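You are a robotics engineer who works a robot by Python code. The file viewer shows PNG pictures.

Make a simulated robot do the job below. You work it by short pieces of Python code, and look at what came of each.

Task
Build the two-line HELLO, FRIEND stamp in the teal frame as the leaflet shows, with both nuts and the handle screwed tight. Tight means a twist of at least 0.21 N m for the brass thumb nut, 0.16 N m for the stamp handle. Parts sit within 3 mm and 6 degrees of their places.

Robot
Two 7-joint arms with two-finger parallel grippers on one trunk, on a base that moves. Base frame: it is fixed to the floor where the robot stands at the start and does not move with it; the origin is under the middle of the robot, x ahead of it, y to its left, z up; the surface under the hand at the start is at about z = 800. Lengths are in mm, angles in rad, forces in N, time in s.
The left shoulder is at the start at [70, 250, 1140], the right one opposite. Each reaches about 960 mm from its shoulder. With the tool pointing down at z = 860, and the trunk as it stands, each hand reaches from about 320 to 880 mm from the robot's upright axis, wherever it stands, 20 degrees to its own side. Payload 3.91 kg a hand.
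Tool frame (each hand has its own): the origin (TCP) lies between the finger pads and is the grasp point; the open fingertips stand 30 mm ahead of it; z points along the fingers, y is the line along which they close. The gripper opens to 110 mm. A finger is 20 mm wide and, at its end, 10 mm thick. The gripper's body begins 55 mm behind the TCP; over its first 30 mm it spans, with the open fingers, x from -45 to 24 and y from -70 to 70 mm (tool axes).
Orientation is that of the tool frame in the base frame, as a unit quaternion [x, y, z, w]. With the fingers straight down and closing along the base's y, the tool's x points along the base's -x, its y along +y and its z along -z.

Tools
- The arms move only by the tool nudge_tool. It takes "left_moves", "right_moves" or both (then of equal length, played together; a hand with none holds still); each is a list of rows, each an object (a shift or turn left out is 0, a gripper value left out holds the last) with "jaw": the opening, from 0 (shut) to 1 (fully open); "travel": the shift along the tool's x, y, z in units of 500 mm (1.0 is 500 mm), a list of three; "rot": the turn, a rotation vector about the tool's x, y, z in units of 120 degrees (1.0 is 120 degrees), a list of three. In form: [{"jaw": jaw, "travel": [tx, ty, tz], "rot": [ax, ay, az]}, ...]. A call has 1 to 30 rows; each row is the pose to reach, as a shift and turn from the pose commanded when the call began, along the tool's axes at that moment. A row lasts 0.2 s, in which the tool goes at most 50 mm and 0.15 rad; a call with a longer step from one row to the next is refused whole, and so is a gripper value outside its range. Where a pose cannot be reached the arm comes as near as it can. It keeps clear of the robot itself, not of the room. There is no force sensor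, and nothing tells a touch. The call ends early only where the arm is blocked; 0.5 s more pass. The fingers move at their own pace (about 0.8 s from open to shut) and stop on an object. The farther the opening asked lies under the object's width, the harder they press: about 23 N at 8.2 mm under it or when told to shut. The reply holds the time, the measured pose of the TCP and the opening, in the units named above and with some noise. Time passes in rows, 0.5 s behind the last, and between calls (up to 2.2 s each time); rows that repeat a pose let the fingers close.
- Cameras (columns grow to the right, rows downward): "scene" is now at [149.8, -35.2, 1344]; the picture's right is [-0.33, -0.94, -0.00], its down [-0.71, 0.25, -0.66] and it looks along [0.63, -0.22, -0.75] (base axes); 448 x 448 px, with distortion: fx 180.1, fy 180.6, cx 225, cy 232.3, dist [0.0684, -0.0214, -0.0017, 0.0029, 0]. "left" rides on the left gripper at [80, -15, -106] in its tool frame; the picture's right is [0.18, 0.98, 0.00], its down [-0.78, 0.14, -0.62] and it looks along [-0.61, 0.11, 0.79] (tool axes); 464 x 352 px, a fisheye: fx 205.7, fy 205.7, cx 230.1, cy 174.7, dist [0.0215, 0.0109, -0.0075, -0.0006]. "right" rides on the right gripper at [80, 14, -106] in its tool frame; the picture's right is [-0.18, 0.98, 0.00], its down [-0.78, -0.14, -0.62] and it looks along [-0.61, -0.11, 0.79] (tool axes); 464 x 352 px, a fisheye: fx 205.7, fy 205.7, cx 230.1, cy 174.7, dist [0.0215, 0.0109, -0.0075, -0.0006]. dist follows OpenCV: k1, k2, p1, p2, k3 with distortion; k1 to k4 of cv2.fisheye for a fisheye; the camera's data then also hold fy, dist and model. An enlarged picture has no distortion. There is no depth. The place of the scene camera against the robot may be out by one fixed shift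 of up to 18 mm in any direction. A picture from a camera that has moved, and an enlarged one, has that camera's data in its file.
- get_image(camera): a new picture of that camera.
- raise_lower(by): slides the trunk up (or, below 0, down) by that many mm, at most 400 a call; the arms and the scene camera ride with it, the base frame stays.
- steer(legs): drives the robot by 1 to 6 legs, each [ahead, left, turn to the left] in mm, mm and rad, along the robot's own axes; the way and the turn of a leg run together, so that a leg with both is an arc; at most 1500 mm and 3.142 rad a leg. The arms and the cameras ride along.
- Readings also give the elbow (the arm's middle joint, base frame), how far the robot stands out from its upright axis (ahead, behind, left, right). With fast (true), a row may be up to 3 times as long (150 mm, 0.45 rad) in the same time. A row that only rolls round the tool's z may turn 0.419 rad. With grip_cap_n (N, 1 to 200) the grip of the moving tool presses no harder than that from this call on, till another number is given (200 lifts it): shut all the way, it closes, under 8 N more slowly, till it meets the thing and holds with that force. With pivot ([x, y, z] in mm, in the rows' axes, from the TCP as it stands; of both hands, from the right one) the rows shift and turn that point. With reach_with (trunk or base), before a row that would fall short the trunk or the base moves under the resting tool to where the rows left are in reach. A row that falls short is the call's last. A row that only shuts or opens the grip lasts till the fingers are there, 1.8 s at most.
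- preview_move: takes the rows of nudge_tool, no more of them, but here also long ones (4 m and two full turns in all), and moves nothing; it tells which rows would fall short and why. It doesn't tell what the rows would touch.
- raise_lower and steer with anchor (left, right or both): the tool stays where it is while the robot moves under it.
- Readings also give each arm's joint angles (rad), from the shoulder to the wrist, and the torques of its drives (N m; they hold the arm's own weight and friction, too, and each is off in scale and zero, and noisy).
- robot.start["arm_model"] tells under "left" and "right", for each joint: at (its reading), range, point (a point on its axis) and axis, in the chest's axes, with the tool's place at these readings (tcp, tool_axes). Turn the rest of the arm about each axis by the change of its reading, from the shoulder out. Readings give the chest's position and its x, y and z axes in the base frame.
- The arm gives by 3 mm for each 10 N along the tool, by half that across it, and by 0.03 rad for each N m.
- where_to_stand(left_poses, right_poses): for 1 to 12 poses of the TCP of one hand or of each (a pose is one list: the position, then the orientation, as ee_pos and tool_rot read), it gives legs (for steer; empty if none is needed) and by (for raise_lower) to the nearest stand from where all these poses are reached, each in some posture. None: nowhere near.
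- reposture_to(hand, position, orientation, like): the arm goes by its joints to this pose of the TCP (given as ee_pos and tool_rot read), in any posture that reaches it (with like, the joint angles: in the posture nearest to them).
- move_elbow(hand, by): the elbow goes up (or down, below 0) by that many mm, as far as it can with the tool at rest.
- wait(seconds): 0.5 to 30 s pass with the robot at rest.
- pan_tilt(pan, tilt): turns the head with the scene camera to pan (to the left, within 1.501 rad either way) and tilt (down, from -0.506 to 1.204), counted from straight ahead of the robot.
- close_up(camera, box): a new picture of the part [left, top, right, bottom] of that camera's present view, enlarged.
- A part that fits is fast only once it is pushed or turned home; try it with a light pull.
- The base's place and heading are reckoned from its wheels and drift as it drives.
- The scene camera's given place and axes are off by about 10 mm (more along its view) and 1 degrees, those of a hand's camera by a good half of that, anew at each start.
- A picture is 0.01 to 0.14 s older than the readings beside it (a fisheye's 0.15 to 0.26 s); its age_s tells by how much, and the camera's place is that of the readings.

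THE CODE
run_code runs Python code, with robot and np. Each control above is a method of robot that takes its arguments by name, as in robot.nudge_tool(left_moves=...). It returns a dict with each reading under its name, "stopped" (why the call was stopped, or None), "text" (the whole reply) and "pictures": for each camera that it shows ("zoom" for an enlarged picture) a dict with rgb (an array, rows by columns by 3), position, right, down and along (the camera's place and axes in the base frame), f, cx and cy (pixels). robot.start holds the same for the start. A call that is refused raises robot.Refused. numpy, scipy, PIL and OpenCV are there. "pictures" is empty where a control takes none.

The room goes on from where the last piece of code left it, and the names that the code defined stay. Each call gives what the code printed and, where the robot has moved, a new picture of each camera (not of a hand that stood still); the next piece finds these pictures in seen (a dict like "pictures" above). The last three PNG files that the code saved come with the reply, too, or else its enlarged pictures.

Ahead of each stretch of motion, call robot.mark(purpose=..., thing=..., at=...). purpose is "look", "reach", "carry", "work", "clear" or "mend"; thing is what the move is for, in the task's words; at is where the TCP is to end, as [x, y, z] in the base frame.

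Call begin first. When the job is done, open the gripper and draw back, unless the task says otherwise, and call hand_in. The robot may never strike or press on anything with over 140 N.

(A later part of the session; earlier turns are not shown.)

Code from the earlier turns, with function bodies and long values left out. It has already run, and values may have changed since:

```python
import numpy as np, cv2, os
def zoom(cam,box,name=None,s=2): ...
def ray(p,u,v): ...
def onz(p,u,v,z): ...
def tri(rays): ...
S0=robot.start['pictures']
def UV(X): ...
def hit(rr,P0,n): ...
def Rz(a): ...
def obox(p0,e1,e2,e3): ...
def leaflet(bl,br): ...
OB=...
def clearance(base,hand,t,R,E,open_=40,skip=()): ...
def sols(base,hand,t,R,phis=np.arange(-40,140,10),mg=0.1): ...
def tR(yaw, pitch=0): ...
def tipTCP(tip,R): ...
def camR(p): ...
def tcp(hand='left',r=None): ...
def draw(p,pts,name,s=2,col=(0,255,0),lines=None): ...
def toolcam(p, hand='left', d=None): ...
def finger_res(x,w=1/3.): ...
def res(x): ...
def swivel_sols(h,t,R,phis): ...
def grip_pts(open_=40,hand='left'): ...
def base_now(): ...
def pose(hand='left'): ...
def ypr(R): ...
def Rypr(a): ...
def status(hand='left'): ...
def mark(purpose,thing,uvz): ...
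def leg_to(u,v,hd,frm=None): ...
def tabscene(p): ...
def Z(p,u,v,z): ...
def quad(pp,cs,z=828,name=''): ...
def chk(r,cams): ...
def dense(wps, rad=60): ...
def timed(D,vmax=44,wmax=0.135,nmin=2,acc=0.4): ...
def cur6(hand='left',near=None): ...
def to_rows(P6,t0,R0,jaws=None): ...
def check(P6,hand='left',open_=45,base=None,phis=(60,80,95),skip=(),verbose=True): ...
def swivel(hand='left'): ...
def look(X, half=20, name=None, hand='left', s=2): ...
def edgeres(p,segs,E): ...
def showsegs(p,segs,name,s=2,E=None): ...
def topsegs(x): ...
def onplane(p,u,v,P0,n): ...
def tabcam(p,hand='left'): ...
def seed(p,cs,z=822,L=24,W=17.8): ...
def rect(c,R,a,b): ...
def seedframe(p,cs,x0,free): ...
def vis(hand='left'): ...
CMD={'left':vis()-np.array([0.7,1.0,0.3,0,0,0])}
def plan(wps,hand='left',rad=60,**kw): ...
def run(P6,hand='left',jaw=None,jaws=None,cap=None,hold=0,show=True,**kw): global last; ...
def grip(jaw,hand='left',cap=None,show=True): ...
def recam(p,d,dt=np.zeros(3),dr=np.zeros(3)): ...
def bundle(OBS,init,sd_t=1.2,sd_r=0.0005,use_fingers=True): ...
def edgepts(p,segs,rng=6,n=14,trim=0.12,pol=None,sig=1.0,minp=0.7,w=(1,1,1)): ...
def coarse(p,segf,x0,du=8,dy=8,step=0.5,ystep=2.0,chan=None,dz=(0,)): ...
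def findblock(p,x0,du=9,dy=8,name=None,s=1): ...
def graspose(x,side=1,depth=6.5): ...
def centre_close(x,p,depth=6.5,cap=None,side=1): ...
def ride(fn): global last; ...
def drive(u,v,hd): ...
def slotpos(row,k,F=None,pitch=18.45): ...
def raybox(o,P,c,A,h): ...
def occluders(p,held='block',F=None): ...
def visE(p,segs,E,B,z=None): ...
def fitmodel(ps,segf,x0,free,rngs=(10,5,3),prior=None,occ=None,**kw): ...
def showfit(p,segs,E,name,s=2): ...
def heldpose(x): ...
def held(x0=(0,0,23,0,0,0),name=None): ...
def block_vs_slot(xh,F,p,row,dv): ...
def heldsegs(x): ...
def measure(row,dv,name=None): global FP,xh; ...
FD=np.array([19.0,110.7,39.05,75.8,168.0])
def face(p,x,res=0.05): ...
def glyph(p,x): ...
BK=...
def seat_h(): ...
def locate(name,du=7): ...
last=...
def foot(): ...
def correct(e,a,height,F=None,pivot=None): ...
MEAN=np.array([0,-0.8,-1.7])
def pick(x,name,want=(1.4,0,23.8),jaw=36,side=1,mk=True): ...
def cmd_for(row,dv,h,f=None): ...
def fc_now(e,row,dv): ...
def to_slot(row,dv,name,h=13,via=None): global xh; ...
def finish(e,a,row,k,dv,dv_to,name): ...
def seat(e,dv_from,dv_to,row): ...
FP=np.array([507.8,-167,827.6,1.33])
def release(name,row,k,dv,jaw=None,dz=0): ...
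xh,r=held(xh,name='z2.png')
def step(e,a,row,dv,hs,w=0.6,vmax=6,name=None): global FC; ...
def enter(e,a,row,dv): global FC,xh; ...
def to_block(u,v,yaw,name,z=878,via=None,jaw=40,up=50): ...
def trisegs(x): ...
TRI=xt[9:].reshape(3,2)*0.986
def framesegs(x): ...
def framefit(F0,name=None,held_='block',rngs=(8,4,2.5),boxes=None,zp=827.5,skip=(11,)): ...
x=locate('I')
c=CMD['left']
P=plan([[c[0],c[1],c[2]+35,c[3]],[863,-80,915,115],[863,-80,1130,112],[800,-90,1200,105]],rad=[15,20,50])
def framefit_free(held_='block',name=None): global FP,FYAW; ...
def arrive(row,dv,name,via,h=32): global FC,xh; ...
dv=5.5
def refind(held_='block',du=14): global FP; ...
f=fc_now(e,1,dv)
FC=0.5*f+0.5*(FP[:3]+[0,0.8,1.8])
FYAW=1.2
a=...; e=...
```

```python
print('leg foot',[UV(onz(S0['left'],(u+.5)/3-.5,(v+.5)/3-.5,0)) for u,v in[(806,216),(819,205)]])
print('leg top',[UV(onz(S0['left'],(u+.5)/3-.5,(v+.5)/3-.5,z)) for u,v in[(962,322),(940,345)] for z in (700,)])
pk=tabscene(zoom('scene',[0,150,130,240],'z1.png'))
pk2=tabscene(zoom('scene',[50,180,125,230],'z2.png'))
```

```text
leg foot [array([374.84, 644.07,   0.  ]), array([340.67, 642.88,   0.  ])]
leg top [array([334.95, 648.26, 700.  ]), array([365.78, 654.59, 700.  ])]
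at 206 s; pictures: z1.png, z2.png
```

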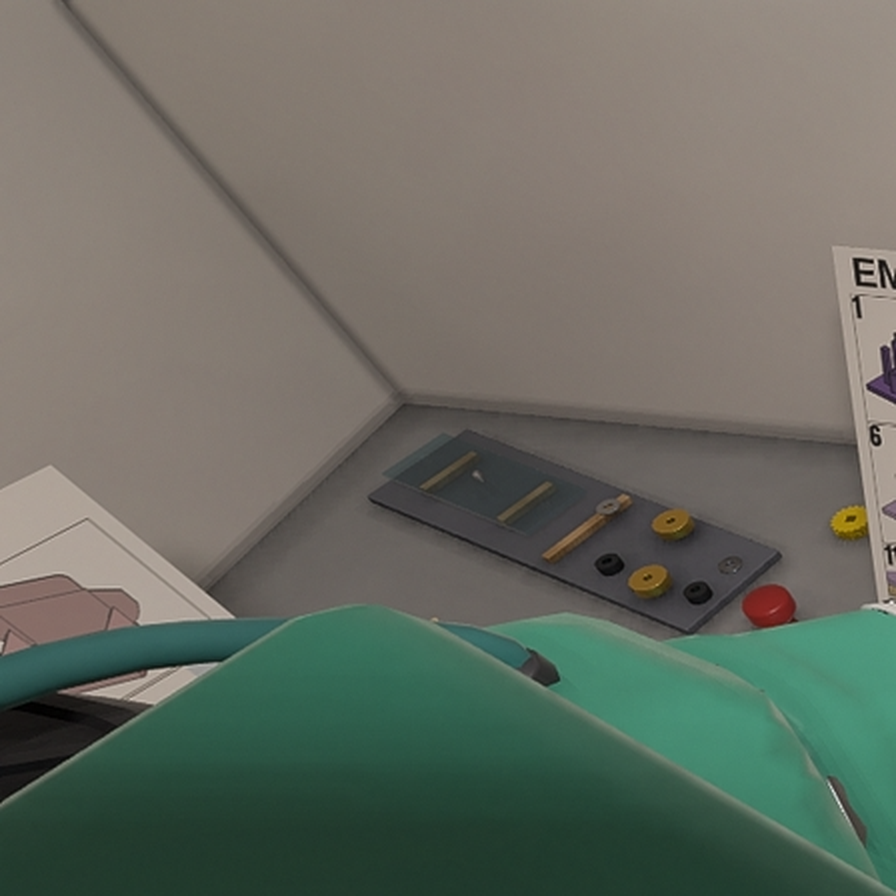

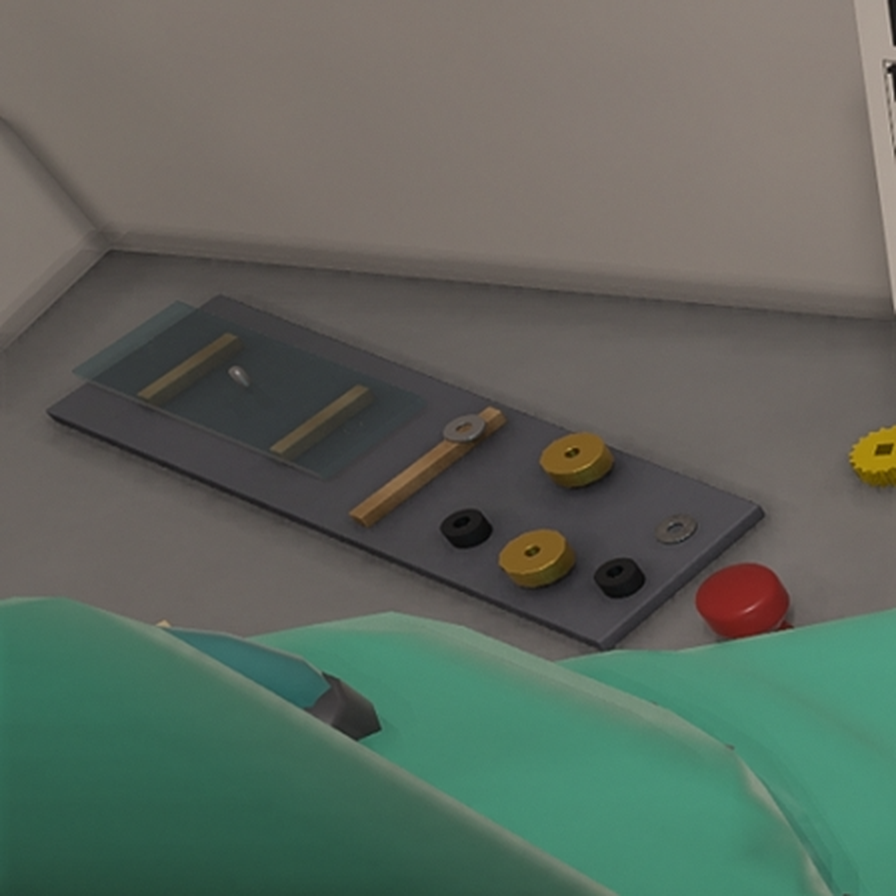

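```python
for nm,u,v,z in [('corner',107,247,800),('plate1',73,372,813),('plate2',181,301,813),('plate3',430,399,813),('plate4',326,479,813),('w1',463,429,812),('sp1',464,521,812),('n1',572,454,813),('n2',532,552,813),('sp2',615,572,812),('w2',676,527,805),('handle',742,592,845),('E1',163,624,826)]:
    print(nm,Z(pk2,u,v,z))
print('pink TR',Z(pk,50,466,1066),'mill TL',Z(pk,833,246,1066))
s0=tabscene(S0['scene']);print(tri([ray(pk,(50+.5)/2-.5,(466+.5)/2-.5),ray(s0,83/3,359/3)]))
fr=tabscene(zoom('scene',[255,270,315,310],'z1.png'))
OB['pink']=leaflet((191,1015),(592,875));OB['wood']=obox((-700,605,770),(1115,0,0),(0,650,0),(0,0,30));OB['mill']=leaflet((768,655),(772,220))
far=[('E1',(735,1005,850),240),('D',(743,930,850),67),('sp1',(840,928,835),180),('n1',(885,915,835),180),('w1',(900,965,835),160),('plate',(905,1065,835),250),('handle',(793,745,860),180)]
for base in [(340,295,-23,1400),(340,295,-23,1300),(350,295,-10,1300),(340,295,-40,1300),(370,295,-23,1250),(300,300,-15,1250)]:
    print(base)
    for nm,t,y in far:
        ss=[s for s in sols(base,'left',t,tR(y),phis=np.array([50,70,90,110]),mg=-9) if s[1][5]<0 and s[1][1]<np.pi/2]
        print('  ',nm,[(int(round(ph)),int(clearance(base,'left',np.array(t,float),tR(y),E)[0][0]),round(float(m),1)) for ph,q,m,E in ss],[q for ph,q,m,E in ss if abs(ph-70)<1])
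```

```text
corner [1040.12 1300.66  800.  ]
plate1 [ 932.38 1227.48  813.  ]
plate2 [ 991.42 1210.03  813.  ]
plate3 [ 940.02 1032.55  813.  ]
plate4 [ 879.14 1048.2   813.  ]
w1 [ 922.88 1003.81  812.  ]
sp1 [863.   964.43 812.  ]
n1 [913.09 937.88 813.  ]
n2 [847.63 918.42 813.  ]
sp2 [841.94 872.64 812.  ]
w2 [880.01 867.31 805.  ]
handle [812.   773.82 845.  ]
E1 [ 770.11 1045.55  826.  ]
pink TR [ 675.93 1052.33 1066.  ] mill TL [ 966.38  696.08 1066.  ]
(array([ 649.6 ,  994.83, 1096.12]), [np.float64(0.43023639542733105), np.float64(0.4302363954274542)])
(340, 295, -23, 1400)
   E1 [(50, 17, 0.0), (70, 9, 0.2), (90, 6, 0.3), (110, 8, 0.5)] [array([-1.  ,  0.97,  0.49,  1.17,  1.48, -0.92,  0.66])]
   D [(50, 62, -2.1), (70, 56, 0.1), (90, 54, 0.3), (110, 56, 0.5)] [array([-1.05,  0.96,  0.48,  1.41,  1.33, -0.9 , -2.09])]
   sp1 [(50, 115, 0.5), (70, 96, 0.5), (90, 88, 0.6), (110, 90, 0.7)] [array([-0.69,  1.13,  0.13,  1.17,  1.45, -0.9 , -0.14])]
   n1 [(50, 87, 0.9), (70, 87, 0.7), (90, 87, 0.7), (110, 87, 0.8)] [array([-0.45,  1.19, -0.11,  1.08,  1.5 , -0.9 , -0.13])]
   w1 [(50, 72, 0.8), (70, 72, 0.8), (90, 72, 0.8), (110, 72, 0.8)] [array([-0.24,  1.19, -0.27,  0.83,  1.63, -0.93, -0.7 ])]
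   plate [] []
   handle [(50, 85, 0.2), (70, 85, 0.3), (90, 85, 0.4), (110, 85, 0.5)] [array([-0.89,  1.15,  0.17,  1.77,  1.06, -0.92,  0.54])]
(340, 295, -23, 1300)
   E1 [(50, 11, -1.7), (70, 0, -2.0), (90, -4, 0.1), (110, -3, 0.3)] [array([ 4.96,  0.96,  0.83,  1.4 ,  1.51, -1.02,  0.74])]
   D [(50, 58, -1.6), (70, 49, -2.0), (90, 45, 0.1), (110, 46, 0.3)] [array([ 4.92,  0.95,  0.82,  1.62,  1.39, -1.01, -2.04])]
   sp1 [(50, 101, -1.7), (70, 76, 0.0), (90, 65, 0.3), (110, 64, 0.5)] [array([-1.15,  1.17,  0.62,  1.41,  1.48, -1.  , -0.06])]
   n1 [(50, 87, -1.8), (70, 87, 0.2), (90, 81, 0.4), (110, 80, 0.6)] [array([-0.98,  1.27,  0.46,  1.33,  1.52, -1.01, -0.03])]
   w1 [(50, 72, 0.1), (70, 72, 0.3), (90, 72, 0.5), (110, 72, 0.6)] [array([-0.81,  1.29,  0.32,  1.12,  1.61, -1.03, -0.56])]
   plate [(50, 67, 0.5), (70, 67, 0.5), (90, 67, 0.5), (110, 67, 0.5)] [array([-0.19,  1.3 , -0.24,  0.58,  1.79, -1.11,  0.59])]
   handle [(50, 85, -1.2), (70, 85, -2.0), (90, 85, 0.2), (110, 85, 0.4)] [array([ 4.95,  1.17,  0.69,  1.98,  1.18, -1.02,  0.56])]
(350, 295, -10, 1300)
   E1 [(50, 7, -1.5), (70, -7, 0.0), (90, -13, 0.3), (110, -13, 0.5)] [array([-1.12,  1.25,  0.6 ,  1.43,  1.5 , -1.02,  0.85])]
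   D [(50, 52, -1.3), (70, 40, -0.0), (90, 35, 0.3), (110, 36, 0.5)] [array([-1.17,  1.26,  0.61,  1.64,  1.39, -1.01, -1.93])]
   sp1 [(50, 93, 0.1), (70, 65, 0.9), (90, 50, 0.8), (110, 49, 0.6)] [array([-0.25,  1.4 , -0.3 ,  1.39,  1.49, -1.  ,  0.03])]
   n1 [(50, 87, 0.2), (70, 87, 1.0), (90, 67, 0.8), (110, 65, 0.6)] [array([ 0.39,  1.39, -0.93,  1.3 ,  1.54, -1.01,  0.03])]
   w1 [(50, 72, 0.4), (70, 72, 1.0), (90, 61, 0.8), (110, 58, 0.6)] [array([ 0.53,  1.35, -1.04,  1.1 ,  1.62, -1.04, -0.5 ])]
   plate [(50, 67, 0.5), (70, 67, 0.5), (90, 66, 0.5), (110, 65, 0.5)] [array([ 0.73,  1.21, -1.2 ,  0.58,  1.79, -1.11,  0.66])]
   handle [(50, 85, -0.4), (70, 85, 0.6), (90, 85, 0.6), (110, 85, 0.5)] [array([-0.24,  1.47, -0.4 ,  1.94,  1.21, -1.02,  0.65])]
(340, 295, -40, 1300)
   E1 [(50, 19, -1.7), (70, 12, -1.9), (90, 9, -0.0), (110, 11, 0.2)] [array([ 4.9 ,  0.61,  0.95,  1.26,  1.57, -1.04,  0.52])]
   D [(50, 67, -1.7), (70, 60, -1.9), (90, 58, -0.0), (110, 59, 0.2)] [array([ 4.86,  0.56,  0.93,  1.53,  1.45, -1.01, -2.25])]
   sp1 [(50, 116, -1.7), (70, 98, -2.0), (90, 89, 0.0), (110, 91, 0.3)] [array([ 4.95,  0.79,  0.86,  1.35,  1.51, -1.01, -0.23])]
   n1 [(50, 87, -1.8), (70, 87, -2.0), (90, 87, 0.1), (110, 87, 0.3)] [array([ 4.99,  0.88,  0.82,  1.29,  1.54, -1.01, -0.19])]
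   w1 [(50, 72, -1.9), (70, 72, -2.1), (90, 72, 0.1), (110, 72, 0.3)] [array([ 5.06,  0.95,  0.79,  1.06,  1.64, -1.04, -0.72])]
   plate [(50, 67, 0.3), (70, 67, 0.3), (90, 67, 0.3), (110, 67, 0.3)] [array([-0.82,  1.11,  0.47,  0.34,  1.85, -1.15,  0.35])]
   handle [(50, 85, -1.6), (70, 85, -1.9), (90, 85, -0.0), (110, 85, 0.2)] [array([ 4.83,  0.69,  0.84,  1.97,  1.18, -1.02,  0.36])]
(370, 295, -23, 1250)
   E1 [(50, 10, -1.5), (70, -1, -1.8), (90, -7, -0.0), (110, -7, 0.2)] [array([ 4.8 ,  0.88,  1.01,  1.52,  1.53, -1.07,  0.73])]
   D [(50, 58, -1.4), (70, 48, -1.8), (90, 42, -2.1), (110, 42, 0.2)] [array([ 4.77,  0.86,  1.  ,  1.75,  1.43, -1.06, -2.05])]
   sp1 [(50, 96, -1.4), (70, 68, -1.9), (90, 55, 0.1), (110, 53, 0.4)] [array([ 4.87,  1.1 ,  0.91,  1.56,  1.49, -1.05, -0.04])]
   n1 [(50, 87, -1.3), (70, 86, -2.0), (90, 67, 0.2), (110, 63, 0.5)] [array([ 4.93,  1.2 ,  0.85,  1.5 ,  1.52, -1.06,  0.  ])]
   w1 [(50, 72, -1.4), (70, 72, -2.1), (90, 57, 0.3), (110, 55, 0.5)] [array([ 5.02,  1.24,  0.79,  1.3 ,  1.6 , -1.07, -0.51])]
   plate [(50, 67, -2.0), (70, 66, 0.2), (90, 51, 0.5), (110, 49, 0.6)] [array([-0.92,  1.31,  0.5 ,  0.87,  1.74, -1.13,  0.7 ])]
   handle [(50, 85, -1.1), (70, 85, -1.8), (90, 85, 0.0), (110, 85, 0.3)] [array([ 4.74,  1.08,  0.94,  2.12,  1.21, -1.07,  0.55])]
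(300, 300, -15, 1250)
   E1 [(50, 4, -1.2), (70, -11, -1.9), (90, -17, 0.2), (110, -19, 0.5)] [array([ 4.91,  1.23,  0.9 ,  1.43,  1.57, -1.08,  0.85])]
   D [(50, 51, -1.0), (70, 38, -1.9), (90, 31, 0.2), (110, 29, 0.4)] [array([ 4.85,  1.24,  0.93,  1.64,  1.48, -1.06, -1.93])]
   sp1 [(50, 88, -0.3), (70, 59, 0.4), (90, 44, 0.7), (110, 40, 0.5)] [array([-0.76,  1.45,  0.27,  1.38,  1.57, -1.07,  0.01])]
   n1 [(50, 87, -0.2), (70, 80, 0.9), (90, 61, 0.7), (110, 55, 0.5)] [array([ 0.24,  1.47, -0.73,  1.28,  1.61, -1.08,  0.01])]
   w1 [(50, 72, 0.2), (70, 72, 0.9), (90, 55, 0.7), (110, 51, 0.5)] [array([ 0.52,  1.42, -0.98,  1.07,  1.68, -1.1 , -0.51])]
   plate [(50, 67, 0.5), (70, 67, 0.5), (90, 64, 0.5), (110, 63, 0.5)] [array([ 0.8 ,  1.27, -1.23,  0.51,  1.83, -1.19,  0.64])]
   handle [(50, 85, -0.2), (70, 85, -1.9), (90, 85, 0.5), (110, 85, 0.4)] [array([ 4.88,  1.49,  0.85,  1.93,  1.34, -1.06,  0.61])]
at 206 s; pictures: z1.png
```

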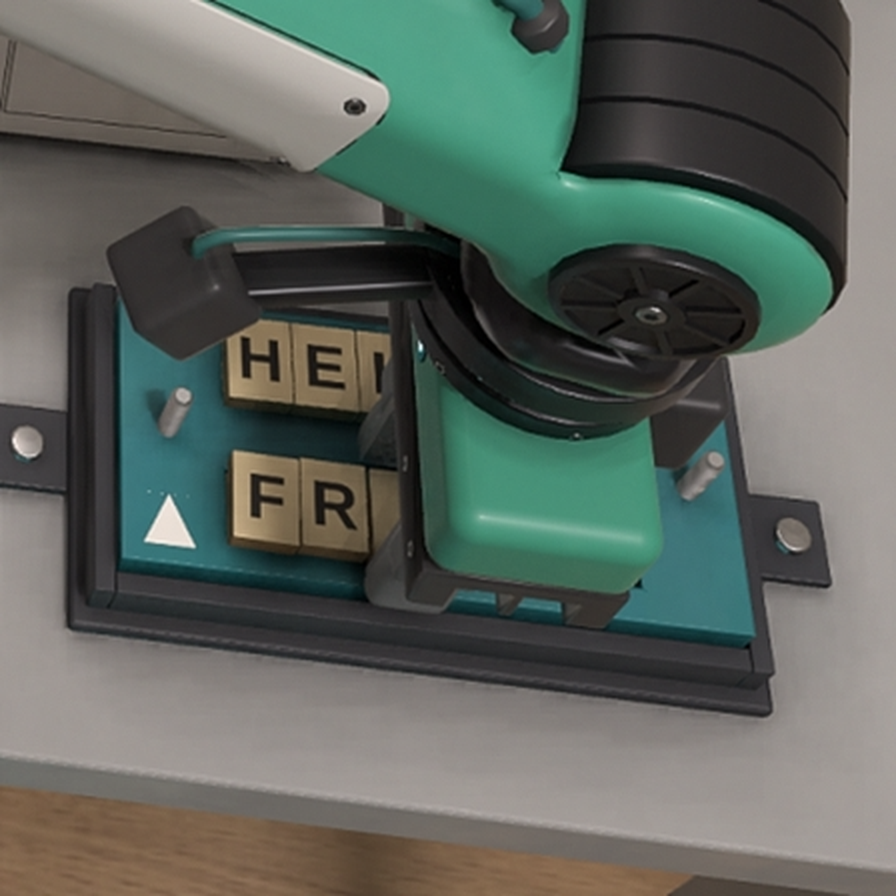

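```python
B0=(60,50,-20);B1=(345,290,-14)
def via_base(p6,bfrom,bto):
    # pose that, held at stand bfrom, becomes p6 after riding to bto
    r=Rz(-np.radians(bto[2]))@(np.array(p6[:3],float)-[bto[0],bto[1],0]);t=Rz(np.radians(bfrom[2]))@r+[bfrom[0],bfrom[1],0]
    return np.r_[t,p6[3]-bto[2]+bfrom[2],p6[4:6] if len(p6)>4 else [0,0]]
def check_drive(p6,bfrom,bto,open_=40,phis=(55,75,95,110)):
    worst=[]
    for s in np.linspace(0,1,9):
        b=np.array(bfrom[:3])*(1-s)+np.array(bto[:3])*s;q=via_base(p6,b,bfrom)
        res,g=check([q],open_=open_,base=(*b,last['chest position'][2]),phis=phis,verbose=False);worst.append(min(list(res.values())+[g]))
    print('  drive clear',min(worst))
OB['pink']=leaflet((191,1015),(597,872))
hov=[775,925,1110,240,0,0];h0=via_base(hov,base_now(),B1);print(h0);check_drive(h0,base_now(),B1)
c=CMD['left'];P=plan([[c[0],c[1],c[2]+60,c[3],0,0],[500,60,1060,130],[510,400,1110,200],h0],rad=[25,100,100]);check(P,open_=40);print(len(P))
print(robot.preview_move(left_moves=to_rows(P[:30],CMD['left'][:3],Rypr(CMD['left'][3:])))['text'])
```

```text
[ 555.47  630.9  1110.    233.68    0.      0.  ]
  drive clear (126, 'pink')
  arm clear {60: (184, 'hello'), 80: (184, 'hello'), 95: (180, 'hello')} hand clear (103, 'hello') 
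  qmin [-1.11  0.1  -2.05  1.43  1.22 -1.32  0.29] qmax [ 4.74  1.54  1.31  2.39  1.52 -1.04  1.2 ]
24
every row is in reach
at 206 s; pictures: scene
```

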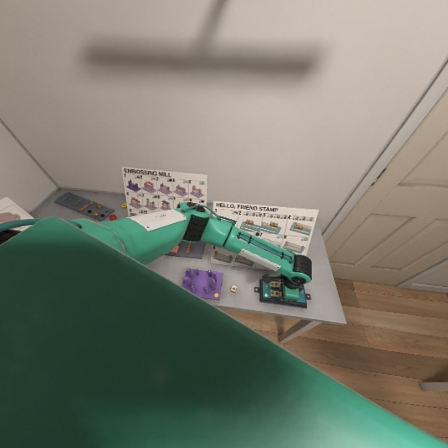

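```python
mark('reach','letter block E',(740,1005,850))
run(P,jaws=[None]*3+[40]*30);print(swivel())
drive(*B1);print(swivel(),UV(last['left_elbow']),last['left_joint angles'])
```

```text
t=212 at [ 556.45  631.08 1110.51  233.43    0.13    0.27] open 40.1 | vis-cmd [ 0.98  0.18  0.51 -0.25  0.13  0.27] read-cmd [2.22 1.07 0.8 ] 
    q [ 1.    1.99 -1.51  1.78  1.7  -1.07  1.06] tau [ 0.73 10.77  9.8  -1.3  -0.03  0.04  0.42] chest 1399.8
62.0
base [ 344.93  304.25  -14.08 1398.3 ] hand [ 776.45  934.7  1110.59  239.81    0.14    0.  ] None
62.0 [ 447.71  920.09 1478.3 ] [1.004, 1.986, -1.513, 1.785, 1.705, -1.066, 1.058]
at 215 s; pictures: scene, right, left
```

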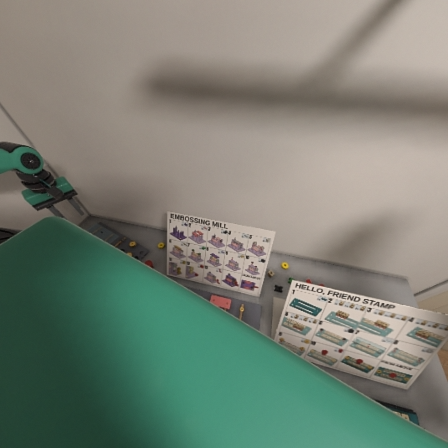

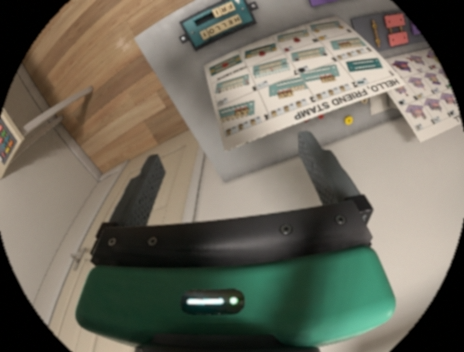

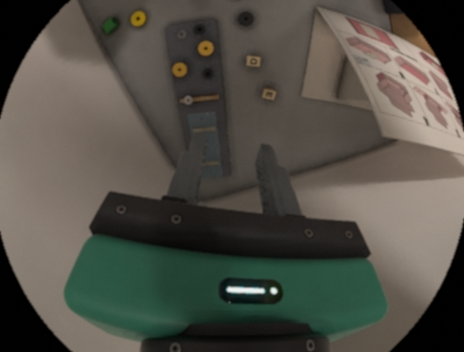

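```python
q1=tabcam(zoom('left',[160,10,280,130],'z1.png'));q2=tabcam(zoom('left',[175,85,245,185],'z2.png'));q3=tabcam(zoom('left',[295,0,415,150],'z3.png'))
```

```text
at 215 s; pictures: z1.png, z2.png, z3.png
```

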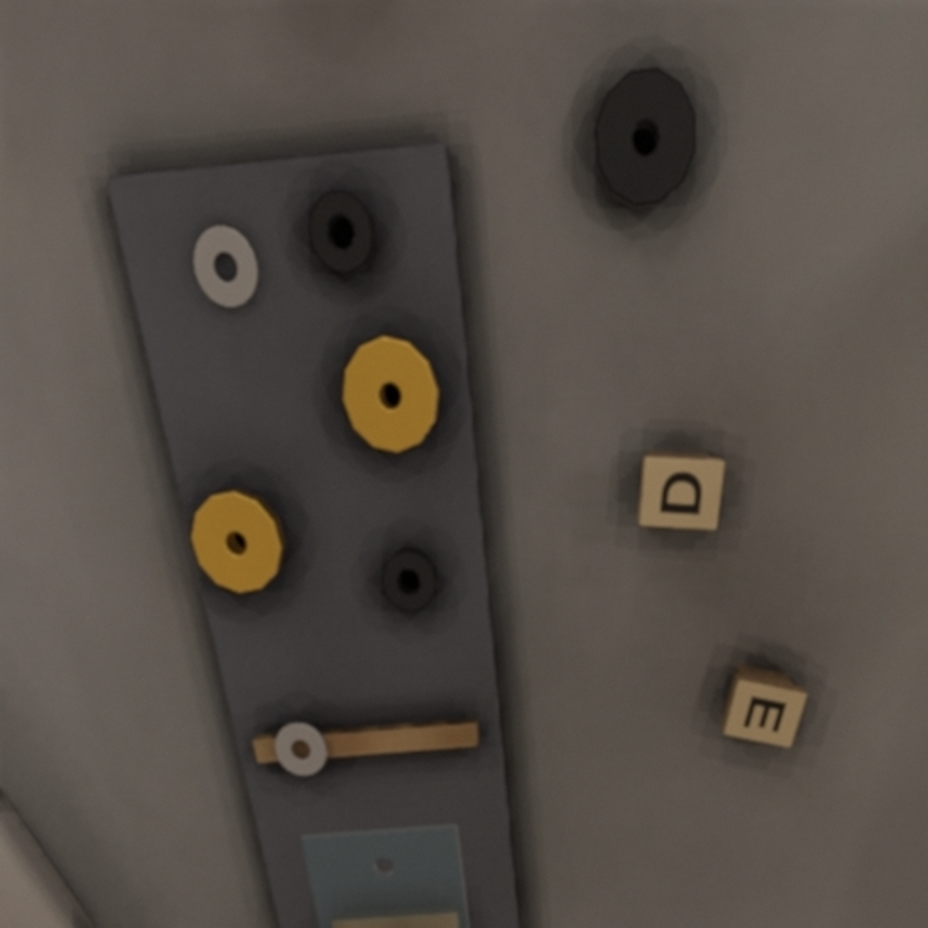

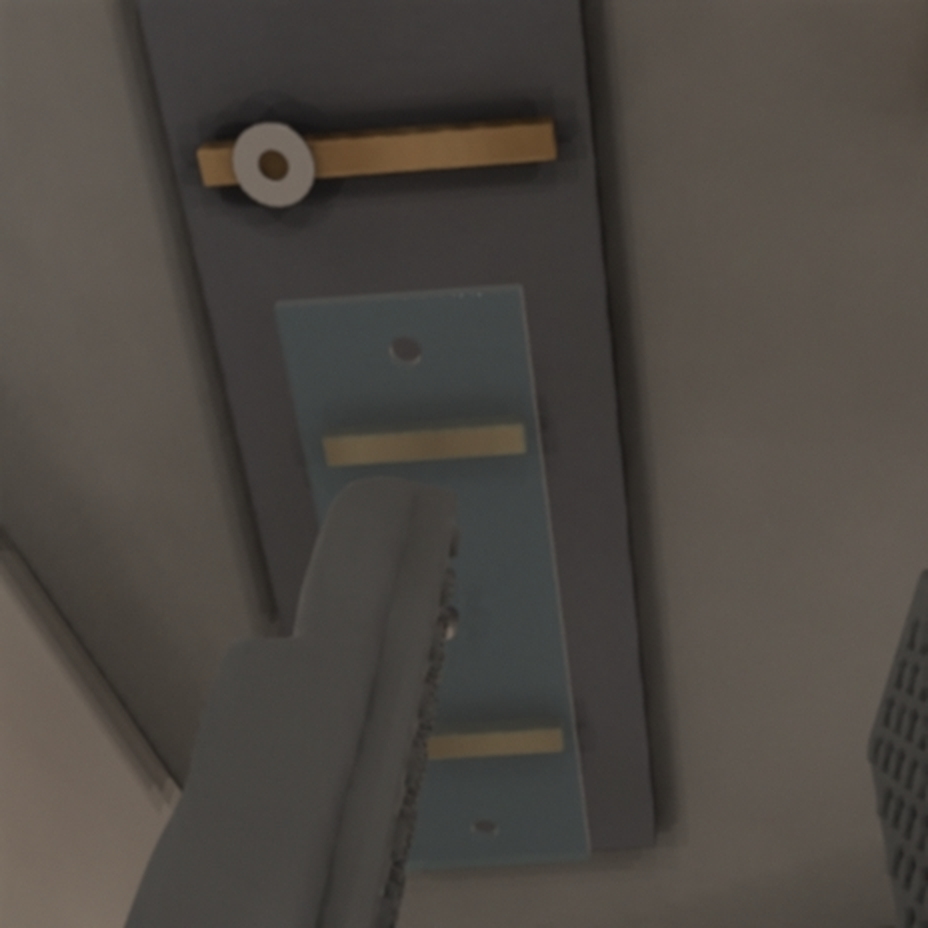

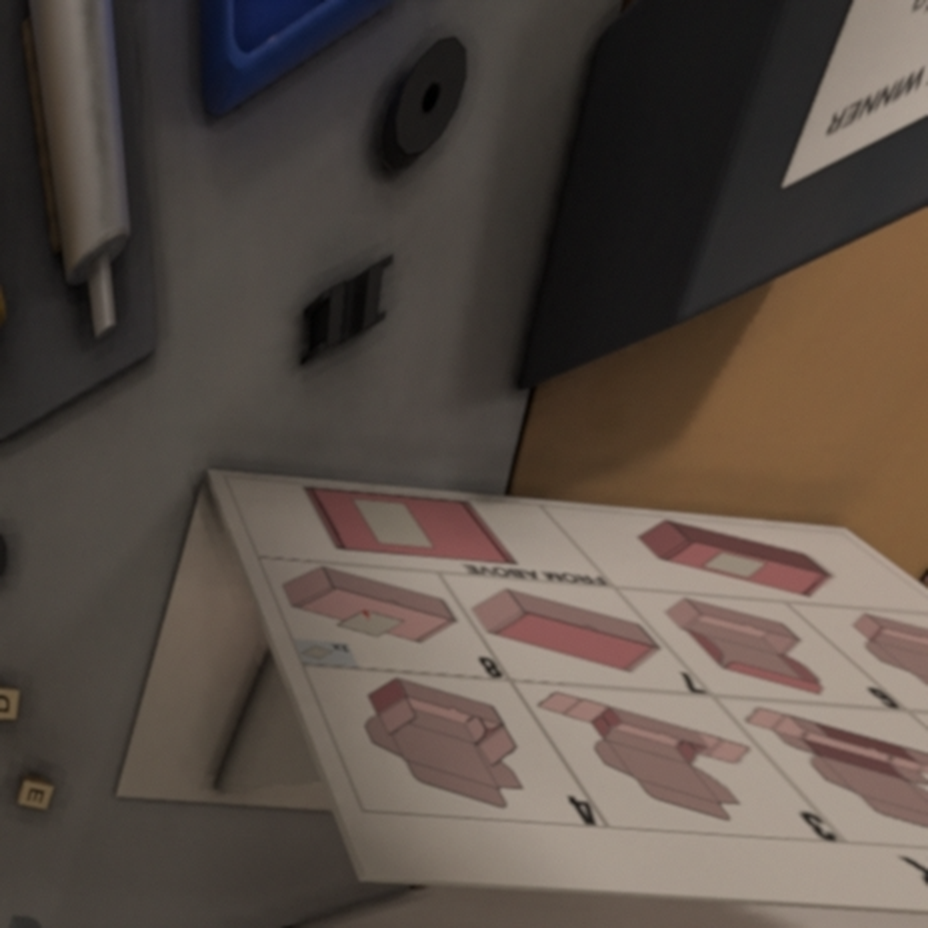

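```python
quad(q1,[(807,692),(792,747),(724,736),(738,678)],826,'E1');quad(q1,[(639,523),(644,456),(726,459),(717,530)],826,'D')
FAR={}
for nm,(u,v),(u1,u2),z in [('w2',(225,266),(193,258),805),('sp2',(341,232),(310,373),811),('n2',(390,395),(343,439),813),('n1',(236,542),(191,284),813),('sp1',(409,580),(381,438),811),('w1',(301,749),(275,327),812),('blacknut',(645,137),(595,696),809)]:
    FAR[nm]=Z(q1,u,v,z);print(nm,FAR[nm],'dia %.1f'%np.linalg.norm(Z(q1,u1,v,z)-Z(q1,u2,v,z)))
for nm,u,v in [('c1',276,303),('c2',522,285),('c3',591,855),('h1',405,350),('h2',485,827),('stripA',199,166),('stripB',555,140)]: FAR[nm]=Z(q2,u,v,813);print(nm,FAR[nm])
br=Z(q3,208,470,802);bl=Z(q3,845,528,802);ft=Z(q3,117,796,802);n=(br-bl)/np.linalg.norm(br-bl)
print('pink',br,bl,'foot',ft,'top',hit(ray(q3,359/2,880/2),br,n),Z(q3,359,880,1066))
```

```text
E1 [716.5  981.22 826.  ] len up 24.1 rt 18.6 up angle 150.2 / 151.5
D [725.63 909.12 826.  ] len up 24.5 rt 18.1 up angle -23.3 / -22.5
w2 [833.63 811.48 805.  ] dia 19.0
sp2 [797.81 816.94 811.  ] dia 17.8
n2 [800.52 856.13 813.  ] dia 29.0
n1 [863.79 874.39 813.  ] dia 30.1
sp1 [816.07 903.95 811.  ] dia 18.9
w1 [874.89 940.11 812.  ] dia 18.7
blacknut [711.21 827.63 809.  ] dia 27.6
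c1 [888.93 968.7  813.  ]
c2 [832.45 984.74 813.  ]
c3 [ 879.36 1148.58  813.  ]
h1 [865.11 989.72 813.  ]
h2 [ 904.54 1128.49  813.  ]
stripA [890.51 934.42 813.  ]
stripB [812.72 956.85 813.  ]
pink [570.57 836.91 802.  ] [ 184.95 1006.51  802.  ] foot [ 648.29 1013.69  802.  ] top [ 632.08  976.78 1063.55] [ 634.11  974.64 1066.  ]
at 215 s; pictures: none, as the robot has not moved
```

```python
OB['pink']=leaflet((185,1006.5),(570.6,837))
OB['wall2']=obox((-2000,1225,0),(4000,0,0),(0,200,0),(0,0,2500))
def sols_cur(base,t,R,phis):
    return [s for s in sols(base,'left',t,R,phis=np.array(phis),mg=-9) if s[1][5]<0 and s[1][1]>np.pi/2]
b=base_now()
for pitch in (0,10,18):
    R=tR(240.5,pitch);t=tipTCP((716.5,981.2,820),R)
    for dz in (0,30):
        tt=t+[0,0,dz];ss=sols_cur(b,tt,R,[40,55,70,85,100])
        print(pitch,dz,[(int(round(ph)),int(clearance(b,'left',tt,R,E)[0][0]),round(float(m),1)) for ph,q,m,E in ss],clearance(b,'left',tt,R,ss[0][3])[1],ss[1][1],ss[1][3])
```

```text
0 0 [(40, 9, -0.5), (55, -1, -0.4), (70, -10, -0.3), (85, -20, -0.2), (100, -22, -0.0)] (np.float64(27.911782682946736), 'pink') [ 2.15  1.89 -2.95  1.35  1.55 -0.74  0.89] [ 474.45  922.29 1314.23]
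0 30 [(40, 25, -0.1), (55, 16, -0.2), (70, 6, -0.1), (85, -3, -0.1), (100, -10, 0.0)] (np.float64(24.95963963625131), 'pink') [ 1.95  1.88 -2.74  1.42  1.56 -0.76  0.92] [ 466.42  926.64 1337.85]
10 0 [(40, 2, -0.4), (55, -6, -0.3), (70, -11, -0.2), (85, -12, -0.1), (100, -11, -0.0)] (np.float64(12.934726945624078), 'pink') [ 2.07  1.92 -2.89  1.47  1.18 -0.64  1.22] [ 456.64  922.65 1316.87]
10 30 [(40, 14, -0.0), (55, 9, -0.1), (70, 4, -0.1), (85, 0, -0.0), (100, -1, 0.0)] (np.float64(11.753454417740798), 'pink') [ 1.89  1.92 -2.7   1.55  1.2  -0.67  1.23] [ 449.03  926.5  1340.46]
18 0 [(40, 7, -0.4), (55, 3, -0.3), (70, 1, -0.2), (85, 1, -0.1), (100, 2, -0.0)] (np.float64(8.812172758765286), 'pink') [ 2.05  1.95 -2.9   1.55  0.83 -0.63  1.52] [ 445.3   921.37 1313.4 ]
18 30 [(40, 16, -0.1), (55, 12, -0.2), (70, 10, -0.1), (85, 9, -0.1), (100, 10, 0.0)] (np.float64(11.144820937754304), 'pink') [ 1.88  1.95 -2.72  1.62  0.86 -0.66  1.52] [ 437.91  925.24 1337.03]
at 215 s; pictures: none, as the robot has not moved
```

```python
R=tR(240.5);t=tipTCP((716.5,981.2,820),R);out=[]
for U_ in (345,385):
  for hd in (-14,-25,-35,-45):
    for zc in (1400,1490):
        base=(U_,304,hd,zc);ss=[s for s in sols(base,'left',t,R,phis=np.arange(-40,101,10),mg=0.08) if s[1][5]<0]
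        print(base,[(int(round(ph)),'A' if q[1]>np.pi/2 else 'r',int(clearance(base,'left',t,R,E)[0][0])) for ph,q,m,E in ss])
base=(345,304,-14,1400)
for ph,q,m,E in sols(base,'left',t,R,phis=np.arange(-20,101,20),mg=-9):
    if q[5]<0:print(int(ph),q,round(m,2),E)
```

```text
(345, 304, -14, 1400) [(30, 'r', 16), (40, 'r', 9), (50, 'r', 2), (60, 'r', -4), (70, 'r', -10), (80, 'r', -17), (90, 'r', -22), (100, 'r', -22)]
(345, 304, -14, 1490) [(10, 'r', 28), (20, 'r', 24), (30, 'r', 19), (40, 'r', 13), (40, 'A', 13), (50, 'r', 7), (60, 'r', 2), (70, 'r', -2), (80, 'r', -5), (90, 'r', -8), (100, 'r', -9)]
(345, 304, -25, 1400) [(80, 'r', -12), (90, 'r', -14), (90, 'A', -14), (100, 'r', -14)]
(345, 304, -25, 1490) [(-20, 'r', 36), (-10, 'r', 34), (10, 'r', 28), (10, 'A', 28), (20, 'r', 26), (30, 'r', 20), (40, 'r', 15), (50, 'r', 9), (60, 'r', 5), (70, 'r', 1), (80, 'r', -1), (90, 'r', -3), (100, 'r', -3)]
(345, 304, -35, 1400) [(-30, 'r', 39), (70, 'A', -3), (90, 'r', -7), (100, 'r', -6)]
(345, 304, -35, 1490) [(-40, 'r', 39), (-30, 'r', 38), (-20, 'r', 36), (-20, 'A', 36), (20, 'r', 26), (30, 'r', 22), (40, 'r', 17), (50, 'r', 13), (60, 'r', 9), (70, 'r', 6), (80, 'r', 3), (90, 'r', 2), (100, 'r', 3)]
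(345, 304, -45, 1400) [(-40, 'r', 39), (-40, 'A', 39), (-30, 'A', 39), (90, 'r', 0), (100, 'r', 1)]
(345, 304, -45, 1490) [(-40, 'r', 39), (-40, 'A', 39), (-30, 'r', 38), (-30, 'A', 38), (-20, 'r', 36), (-20, 'A', 36), (50, 'r', 18), (60, 'r', 15), (70, 'r', 13), (80, 'r', 11), (90, 'r', 11), (100, 'r', 11)]
(385, 304, -14, 1400) [(20, 'A', 25), (70, 'r', -9), (80, 'r', -16), (90, 'r', -20), (100, 'r', -20)]
(385, 304, -14, 1490) [(10, 'r', 29), (20, 'r', 26), (30, 'r', 20), (30, 'A', 20), (40, 'r', 14), (50, 'r', 8), (60, 'r', 3), (70, 'r', -1), (80, 'r', -5), (90, 'r', -7), (100, 'r', -8)]
(385, 304, -25, 1400) [(-10, 'A', 36), (80, 'r', -10), (80, 'A', -10), (90, 'r', -12), (100, 'r', -10)]
(385, 304, -25, 1490) [(-20, 'r', 38), (-10, 'r', 35), (10, 'r', 29), (10, 'A', 29), (20, 'r', 27), (30, 'r', 22), (40, 'r', 16), (50, 'r', 11), (60, 'r', 6), (70, 'r', 2), (80, 'r', 0), (90, 'r', -2), (100, 'r', -1)]
(385, 304, -35, 1400) [(-40, 'r', 39), (-30, 'r', 39), (-30, 'A', 39), (90, 'r', -4), (100, 'r', -3)]
(385, 304, -35, 1490) [(-40, 'r', 39), (-30, 'r', 39), (-30, 'A', 39), (-20, 'r', 38), (-20, 'A', 38), (-10, 'r', 35), (-10, 'A', 35), (60, 'r', 10), (70, 'r', 7), (80, 'r', 5), (90, 'r', 4), (100, 'r', 5)]
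(385, 304, -45, 1400) [(-40, 'A', 39), (90, 'r', 2), (100, 'r', 4)]
(385, 304, -45, 1490) [(-40, 'r', 39), (-40, 'A', 39), (-30, 'r', 39), (-30, 'A', 39), (-20, 'r', 37), (-20, 'A', 37), (60, 'r', 16), (70, 'r', 14), (80, 'r', 13), (90, 'r', 13), (100, 'r', 14)]
-20 [ 1.58  1.11  2.85  1.35 -2.23 -0.36 -0.68] -0.28 [ 725.42  838.21 1381.66]
-20 [ 4.72  2.04 -0.29  1.35 -2.23 -0.36 -0.68] -1.76 [ 725.42  838.21 1381.66]
0 [ 1.7   1.31  3.01  1.35 -3.14 -0.26 -0.01] -0.45 [ 662.01  881.8  1392.72]
0 [ 4.85  1.83 -0.13  1.35 -3.14 -0.26 -0.01] -1.88 [ 662.01  881.8  1392.72]
20 [ 1.66  1.52 -2.95  1.35  2.23 -0.36  0.65] -0.38 [ 591.16  911.8  1381.66]
20 [ 4.8   1.62  0.19  1.35  2.23 -0.36  0.65] -1.84 [ 591.16  911.8  1381.66]
40 [-1.05  1.41  0.04  1.35  1.78 -0.57  0.87] 0.1 [ 521.4   924.6  1349.83]
40 [ 2.09  1.73 -3.1   1.35  1.78 -0.57  0.87] -0.54 [ 521.4   924.6  1349.83]
59 [-0.95  1.2   0.22  1.35  1.49 -0.79  0.89] 0.21 [ 461.16  918.66 1301.06]
59 [ 2.2   1.94 -2.92  1.35  1.49 -0.79  0.89] -0.36 [ 461.16  918.66 1301.06]
80 [-0.81  1.    0.38  1.35  1.26 -1.01  0.83] 0.34 [ 417.7   894.68 1241.23]
80 [ 2.33  2.14 -2.76  1.35  1.26 -1.01  0.83] -0.2 [ 417.7   894.68 1241.23]
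100 [-0.66  0.81  0.54  1.35  1.04 -1.22  0.73] 0.49 [ 396.26  855.57 1177.57]
100 [ 2.48  2.33 -2.6   1.35  1.04 -1.22  0.73] -0.04 [ 396.26  855.57 1177.57]
at 215 s; pictures: none, as the robot has not moved
```

```python
def pv(P): return robot.preview_move(left_moves=to_rows(P[:30],CMD['left'][:3],Rypr(CMD['left'][3:])))['text']
for roll in (8,-8):
    R=Rypr([240.5,0,roll]);print(roll,'wrist shift',-220*R[:,2])
for zc in (1400,1490):
  for roll in (0,-8,-11):
    R=Rypr([240.5,0,roll]);t=tipTCP((716.5,981.2,819.5),R);base=(345,304,-14,zc)
    print(zc,roll,[(int(round(ph)),'A' if q[1]>np.pi/2 else 'r',int(clearance(base,'left',t,R,E)[0][0])) for ph,q,m,E in sols(base,'left',t,R,phis=np.arange(20,121,15),mg=0.0) if q[5]<0],clearance(base,'left',t,R,np.zeros(3))[1])
R=Rypr([240.5,0,-8]);t=tipTCP((716.5,981.2,819.5),R)
P=plan([[765,955,960,240.5,0,-8],[*(t+[4,-2,35]),240.5,0,-8],[*t,240.5,0,-8]],rad=30);print(pv(P))
```

```text
8 wrist shift [-26.65  15.08 217.86]
-8 wrist shift [ 26.65 -15.08 217.86]
1400 0 [(35, 'r', 12), (50, 'r', 2), (65, 'r', -7), (80, 'r', -18), (95, 'r', -23), (110, 'r', -20), (110, 'A', -20)] (np.float64(28.036393013976024), 'pink')
1400 -8 [(35, 'r', 36), (50, 'r', 22), (65, 'r', 8), (80, 'r', -3), (95, 'r', -7), (110, 'r', -4)] (np.float64(54.604309102284006), 'pink')
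1400 -11 [(35, 'r', 45), (50, 'r', 29), (65, 'r', 15), (80, 'r', 4), (95, 'r', 0), (110, 'r', 3)] (np.float64(65.10619365530346), 'pink')
1490 0 [(20, 'r', 24), (35, 'r', 16), (50, 'r', 7), (65, 'r', 0), (80, 'r', -6), (95, 'r', -9), (110, 'r', -8)] (np.float64(28.036393013976024), 'pink')
1490 -8 [(20, 'r', 49), (35, 'r', 40), (50, 'r', 31), (50, 'A', 31), (65, 'r', 20), (80, 'r', 12), (95, 'r', 8), (110, 'r', 10)] (np.float64(54.604309102284006), 'pink')
1490 -11 [(20, 'r', 58), (35, 'r', 50), (50, 'r', 38), (50, 'A', 38), (65, 'r', 28), (80, 'r', 20), (95, 'r', 16), (110, 'r', 18)] (np.float64(65.10619365530346), 'pink')
every row is in reach
at 215 s; pictures: scene
```

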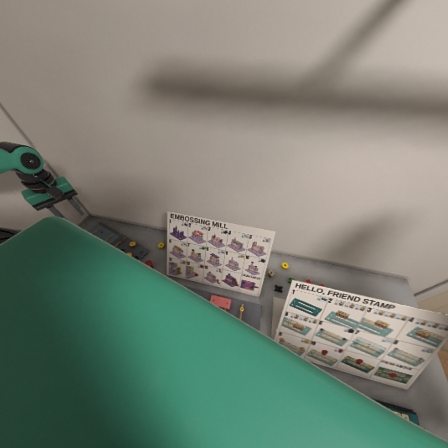

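```python
base=base_now()
for pitch in (20,27,33):
    R=tR(330.5,pitch);t=tipTCP((716.5,981.2,814),R)
    print(pitch,[(int(round(ph)),'A' if q[1]>np.pi/2 else 'r',int(clearance(base,'left',t,R,E)[0][0]),round(float(q[6]),1)) for ph,q,m,E in sols(base,'left',t,R,phis=np.arange(20,121,15),mg=0.0) if q[5]<0],clearance(base,'left',t,R,np.zeros(3))[1])
for b in [base,(345,290,-14,1490),(360,290,-30,1400),(360,290,-30,1490),(360,290,-40,1490)]:
    R=tR(67);t=np.array([725.6,909,850.])
    print('D',np.array(b),[(int(round(ph)),'A' if q[1]>np.pi/2 else 'r',int(clearance(b,'left',t,R,E)[0][0]),round(float(q[6]),1)) for ph,q,m,E in sols(b,'left',t,R,phis=np.arange(20,121,15),mg=0.0) if q[5]<0],clearance(b,'left',t,R,np.zeros(3))[1])
R=tR(330.5,30);t=tipTCP((716.5,981.2,814),R)
P=plan([[*(t+[45,-25,130]),320,27],[*(t+[10,-6,55]),330.5,30],[*t,330.5,30]],rad=30);print(len(P),pv(P))
```

```text
20 [(35, 'r', 66, 2.7), (50, 'r', 47, 2.7), (65, 'r', 30, 2.7), (80, 'r', 18, 2.6), (95, 'r', 14, 2.5), (110, 'r', 17, 2.4)] (np.float64(88.50175889176526), 'pink')
27 [(35, 'r', 81, 2.8), (50, 'r', 62, 2.8), (65, 'r', 42, 2.7), (80, 'r', 28, 2.6), (95, 'r', 25, 2.6), (110, 'r', 28, 2.4)] (np.float64(97.44568333249183), 'pink')
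33 [(20, 'r', 114, 2.8), (35, 'r', 94, 2.8), (50, 'r', 72, 2.8), (65, 'r', 53, 2.7), (80, 'r', 38, 2.7), (95, 'r', 35, 2.6), (110, 'r', 39, 2.5)] (np.float64(105.44351260050514), 'pink')
D [ 344.93  304.25  -14.08 1398.3 ] [(35, 'r', 45, -1.8), (50, 'r', 36, -1.8), (65, 'r', 26, -1.9), (80, 'r', 23, -2.0), (95, 'r', 24, -2.1), (110, 'r', 27, -2.2)] (np.float64(42.237605511710825), 'pink')
D [ 345  290  -14 1490] [(20, 'r', 59, -2.1), (35, 'r', 51, -2.0), (50, 'r', 44, -2.0), (65, 'r', 39, -2.0), (80, 'r', 37, -2.1), (95, 'r', 37, -2.2), (110, 'r', 39, -2.3)] (np.float64(42.237605511710825), 'pink')
D [ 360  290  -30 1400] [(65, 'A', 39, -2.1), (80, 'r', 38, -2.2), (80, 'A', 38, -2.2), (95, 'r', 38, -2.3), (110, 'r', 41, -2.4)] (np.float64(42.237605511710825), 'pink')
D [ 360  290  -30 1490] [(20, 'r', 61, -2.3), (35, 'r', 56, -2.2), (50, 'r', 50, -2.2), (65, 'r', 47, -2.2), (80, 'r', 46, -2.3), (95, 'r', 47, -2.4), (110, 'r', 50, -2.5)] (np.float64(42.237605511710825), 'pink')
D [ 360  290  -40 1490] [(50, 'r', 56, -2.4), (65, 'r', 53, -2.4), (80, 'r', 53, -2.4), (95, 'r', 54, -2.5), (110, 'r', 56, -2.6)] (np.float64(42.237605511710825), 'pink')
16 every row is in reach
at 215 s; pictures: scene
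```

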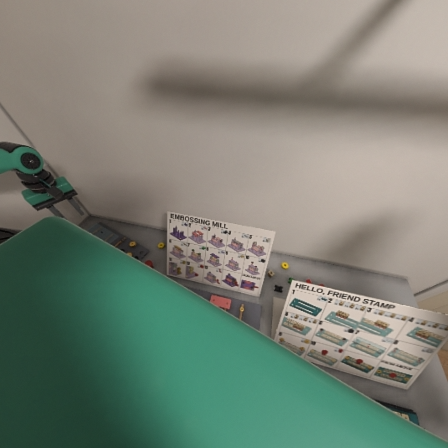

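```python
R=tR(330.5,33);t=tipTCP((716.5,981.2,814),R)
P=plan([[*(t+[50,-28,135]),318,28],[*(t+[22,-12,62]),330.5,33]],rad=50);P=np.vstack([P,[[*(t+np.array([22,-12,62])*k),330.5,33,0] for k in (0.85,0.76,0.72)]])
run(P,hold=2);print(swivel(),UV(last['left_elbow']))
def armclear():
    t,R=pose();return clearance(base_now(),'left',t,R,UV(last['left_elbow']),last['left_opening'])
print(armclear())
BK['E1']=np.array([716.5,981.2,826,150.5]);x=locate('E1')
```

```text
t=219 at [747.65 964.53 883.5  330.22  32.69  -0.05] open 40.1 | vis-cmd [ 1.09  0.02 -0.3  -0.28 -0.31 -0.05] read-cmd [2.81 1.26 0.6 ] 
    q [ 0.69  1.44 -1.64  1.31  1.48 -1.16  2.83] tau [ 9.02 17.22  5.69 -1.89 -0.19 -0.41  0.47] chest 1400.1
44.0 [ 613.42  901.25 1346.4 ]
((np.float64(114.75084642126872), 'pink'), (np.float64(116.27069404016197), 'pink'))
E1 [716.14 982.41 825.66 148.79  24.    18.  ] res 0.34
at 219 s; pictures: scene, left, z1.png
```

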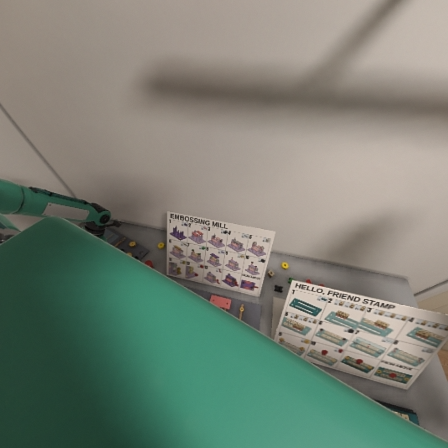

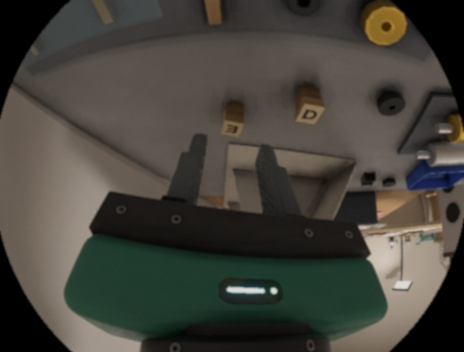

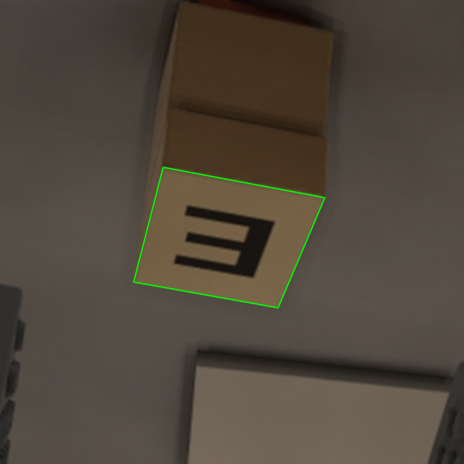

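```python
yaw=x[3]+180;R=tR(yaw,33);t=tipTCP([x[0],x[1],826-12],R)+R[:,0]*1.0
c=np.r_[t-(0.6*(vis()-CMD['left'])[:3]+0.4*MEAN),yaw,33,0];mark('reach','letter block E',t)
run(plan([c+[8,-4.5,18,0,0,0],c],vmax=16,rad=10),jaw=36,hold=2);print(armclear())
p=look(x[:3],30);y,r,E=findblock(p,x,du=4,dy=2,name='z1.png');it=p['Rtool'].T@(y[:3]-p['ttool']);print(y,r,it,'wanted',R.T@(np.r_[x[:2],826]-t))
```

```text
t=220 at [731.45 974.68 839.4  328.49  32.71  -0.27] open 36.0 | vis-cmd [ 1.27  0.86 -0.07 -0.3  -0.29 -0.27] read-cmd [1.11 2.71 0.83] 
    q [ 0.67  1.36 -1.75  1.21  1.51 -1.04  2.8 ] tau [ 8.67 17.17  4.68 -1.79 -0.38 -0.31  0.52] chest 1400.6
((np.float64(92.31728884684107), 'pink'), (np.float64(103.66053961988122), 'pink'))
[717.88 982.25 826.36 149.54  24.    18.  ] 0.28205472841287893 [-6.01  0.55 19.37] wanted [-7.54  0.   19.94]
at 221 s; pictures: scene, left, z1.png
```

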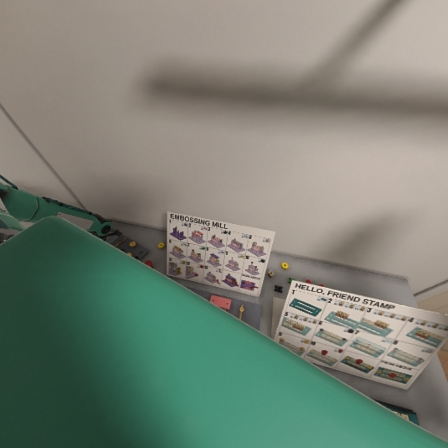

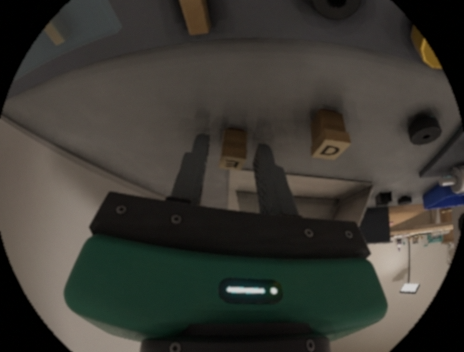

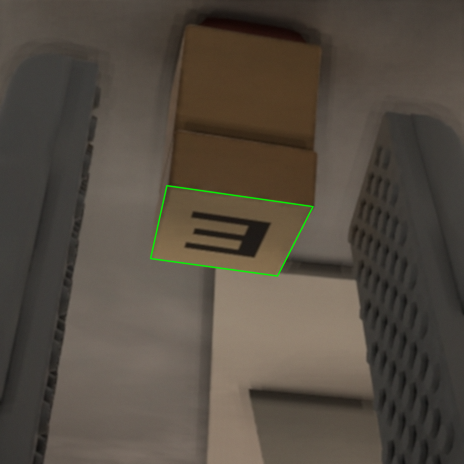

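```python
c=CMD['left'].copy();c[:3]+=0.8*p['Rtool'][:,1]*it[1];c[3]+=1.0
run([c,c],jaws=[None,0],hold=1);assert 16<last['left_opening']<18.5
zgrip=vis()[2];zgrip_read=cur6()[2];itE=it.copy();itE[1]=0
mark('carry','letter block E',(455,-25,840))
car=[775,905,1050,280,28,0];check_drive(car,base_now(),B0,open_=18)
P=plan([[c[0]+6,c[1]-4,c[2]+45,c[3],33],car],rad=30);check(P,open_=18,phis=(40,55,70));run(P,show=False)
drive(*B0)
R=tR(180,33);ts=np.array([470,-25,826.])-R@itE;print(ts,zgrip,zgrip_read)
P=plan([[480,300,1040,235,30],[ts[0],20,980,190,33],[ts[0],ts[1],ts[2]+40,180,33]],rad=[90,50]);P=np.vstack([P,[[ts[0],ts[1],ts[2]+k,180,33,0] for k in (28,20,16)]]);check(P,open_=18)
run(P,hold=2);print(swivel())
```

```text
t=221 at [731.53 973.86 839.56 329.57  32.79  -0.18] open 17.4 | vis-cmd [ 1.58  0.41  0.08 -0.22 -0.21 -0.18] read-cmd [1.79 0.66 0.82] 
    q [ 0.67  1.36 -1.75  1.2   1.53 -1.05  2.8 ] tau [ 8.23 16.46  5.48 -2.01 -0.31 -0.4   0.49] chest 1400.6
  drive clear (121, 'pink')
  arm clear {40: (95, 'pink'), 55: (73, 'pink'), 70: (53, 'pink')} hand clear (97, 'pink') 
  qmin [-0.75  1.33 -0.82  1.23  1.07 -1.27  2.42] qmax [ 4.75  1.51  1.83  1.94  1.3  -1.19  2.79]
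base [  57.37   56.73  -19.52 1400.7 ] hand [ 545.16  612.86 1051.01  274.53   28.04   -0.08] None
[454.41 -25.   838.97] 839.5555510837062 840.3
  arm clear {60: (139, 'purple'), 80: (127, 'purple'), 95: (115, 'purple')} hand clear (49, 'purple') 
  qmin [-1.2   0.18 -2.28  1.81  0.46 -1.76  2.23] qmax [ 5.06  1.43  0.8   2.44  0.87 -1.44  2.77]
t=233 at [454.86 -23.04 856.29 180.16  33.25   0.15] open 17.4 | vis-cmd [0.45 1.96 1.32 0.16 0.25 0.15] read-cmd [-1.13  2.09  3.03] 
    q [ 0.84  0.35 -1.93  1.84  0.21 -1.59  2.18] tau [17.43 -1.84  6.95  5.4  -0.65 -0.31  0.33] chest 1401.3
105.00000000000001
at 233 s; pictures: scene, right, left
```

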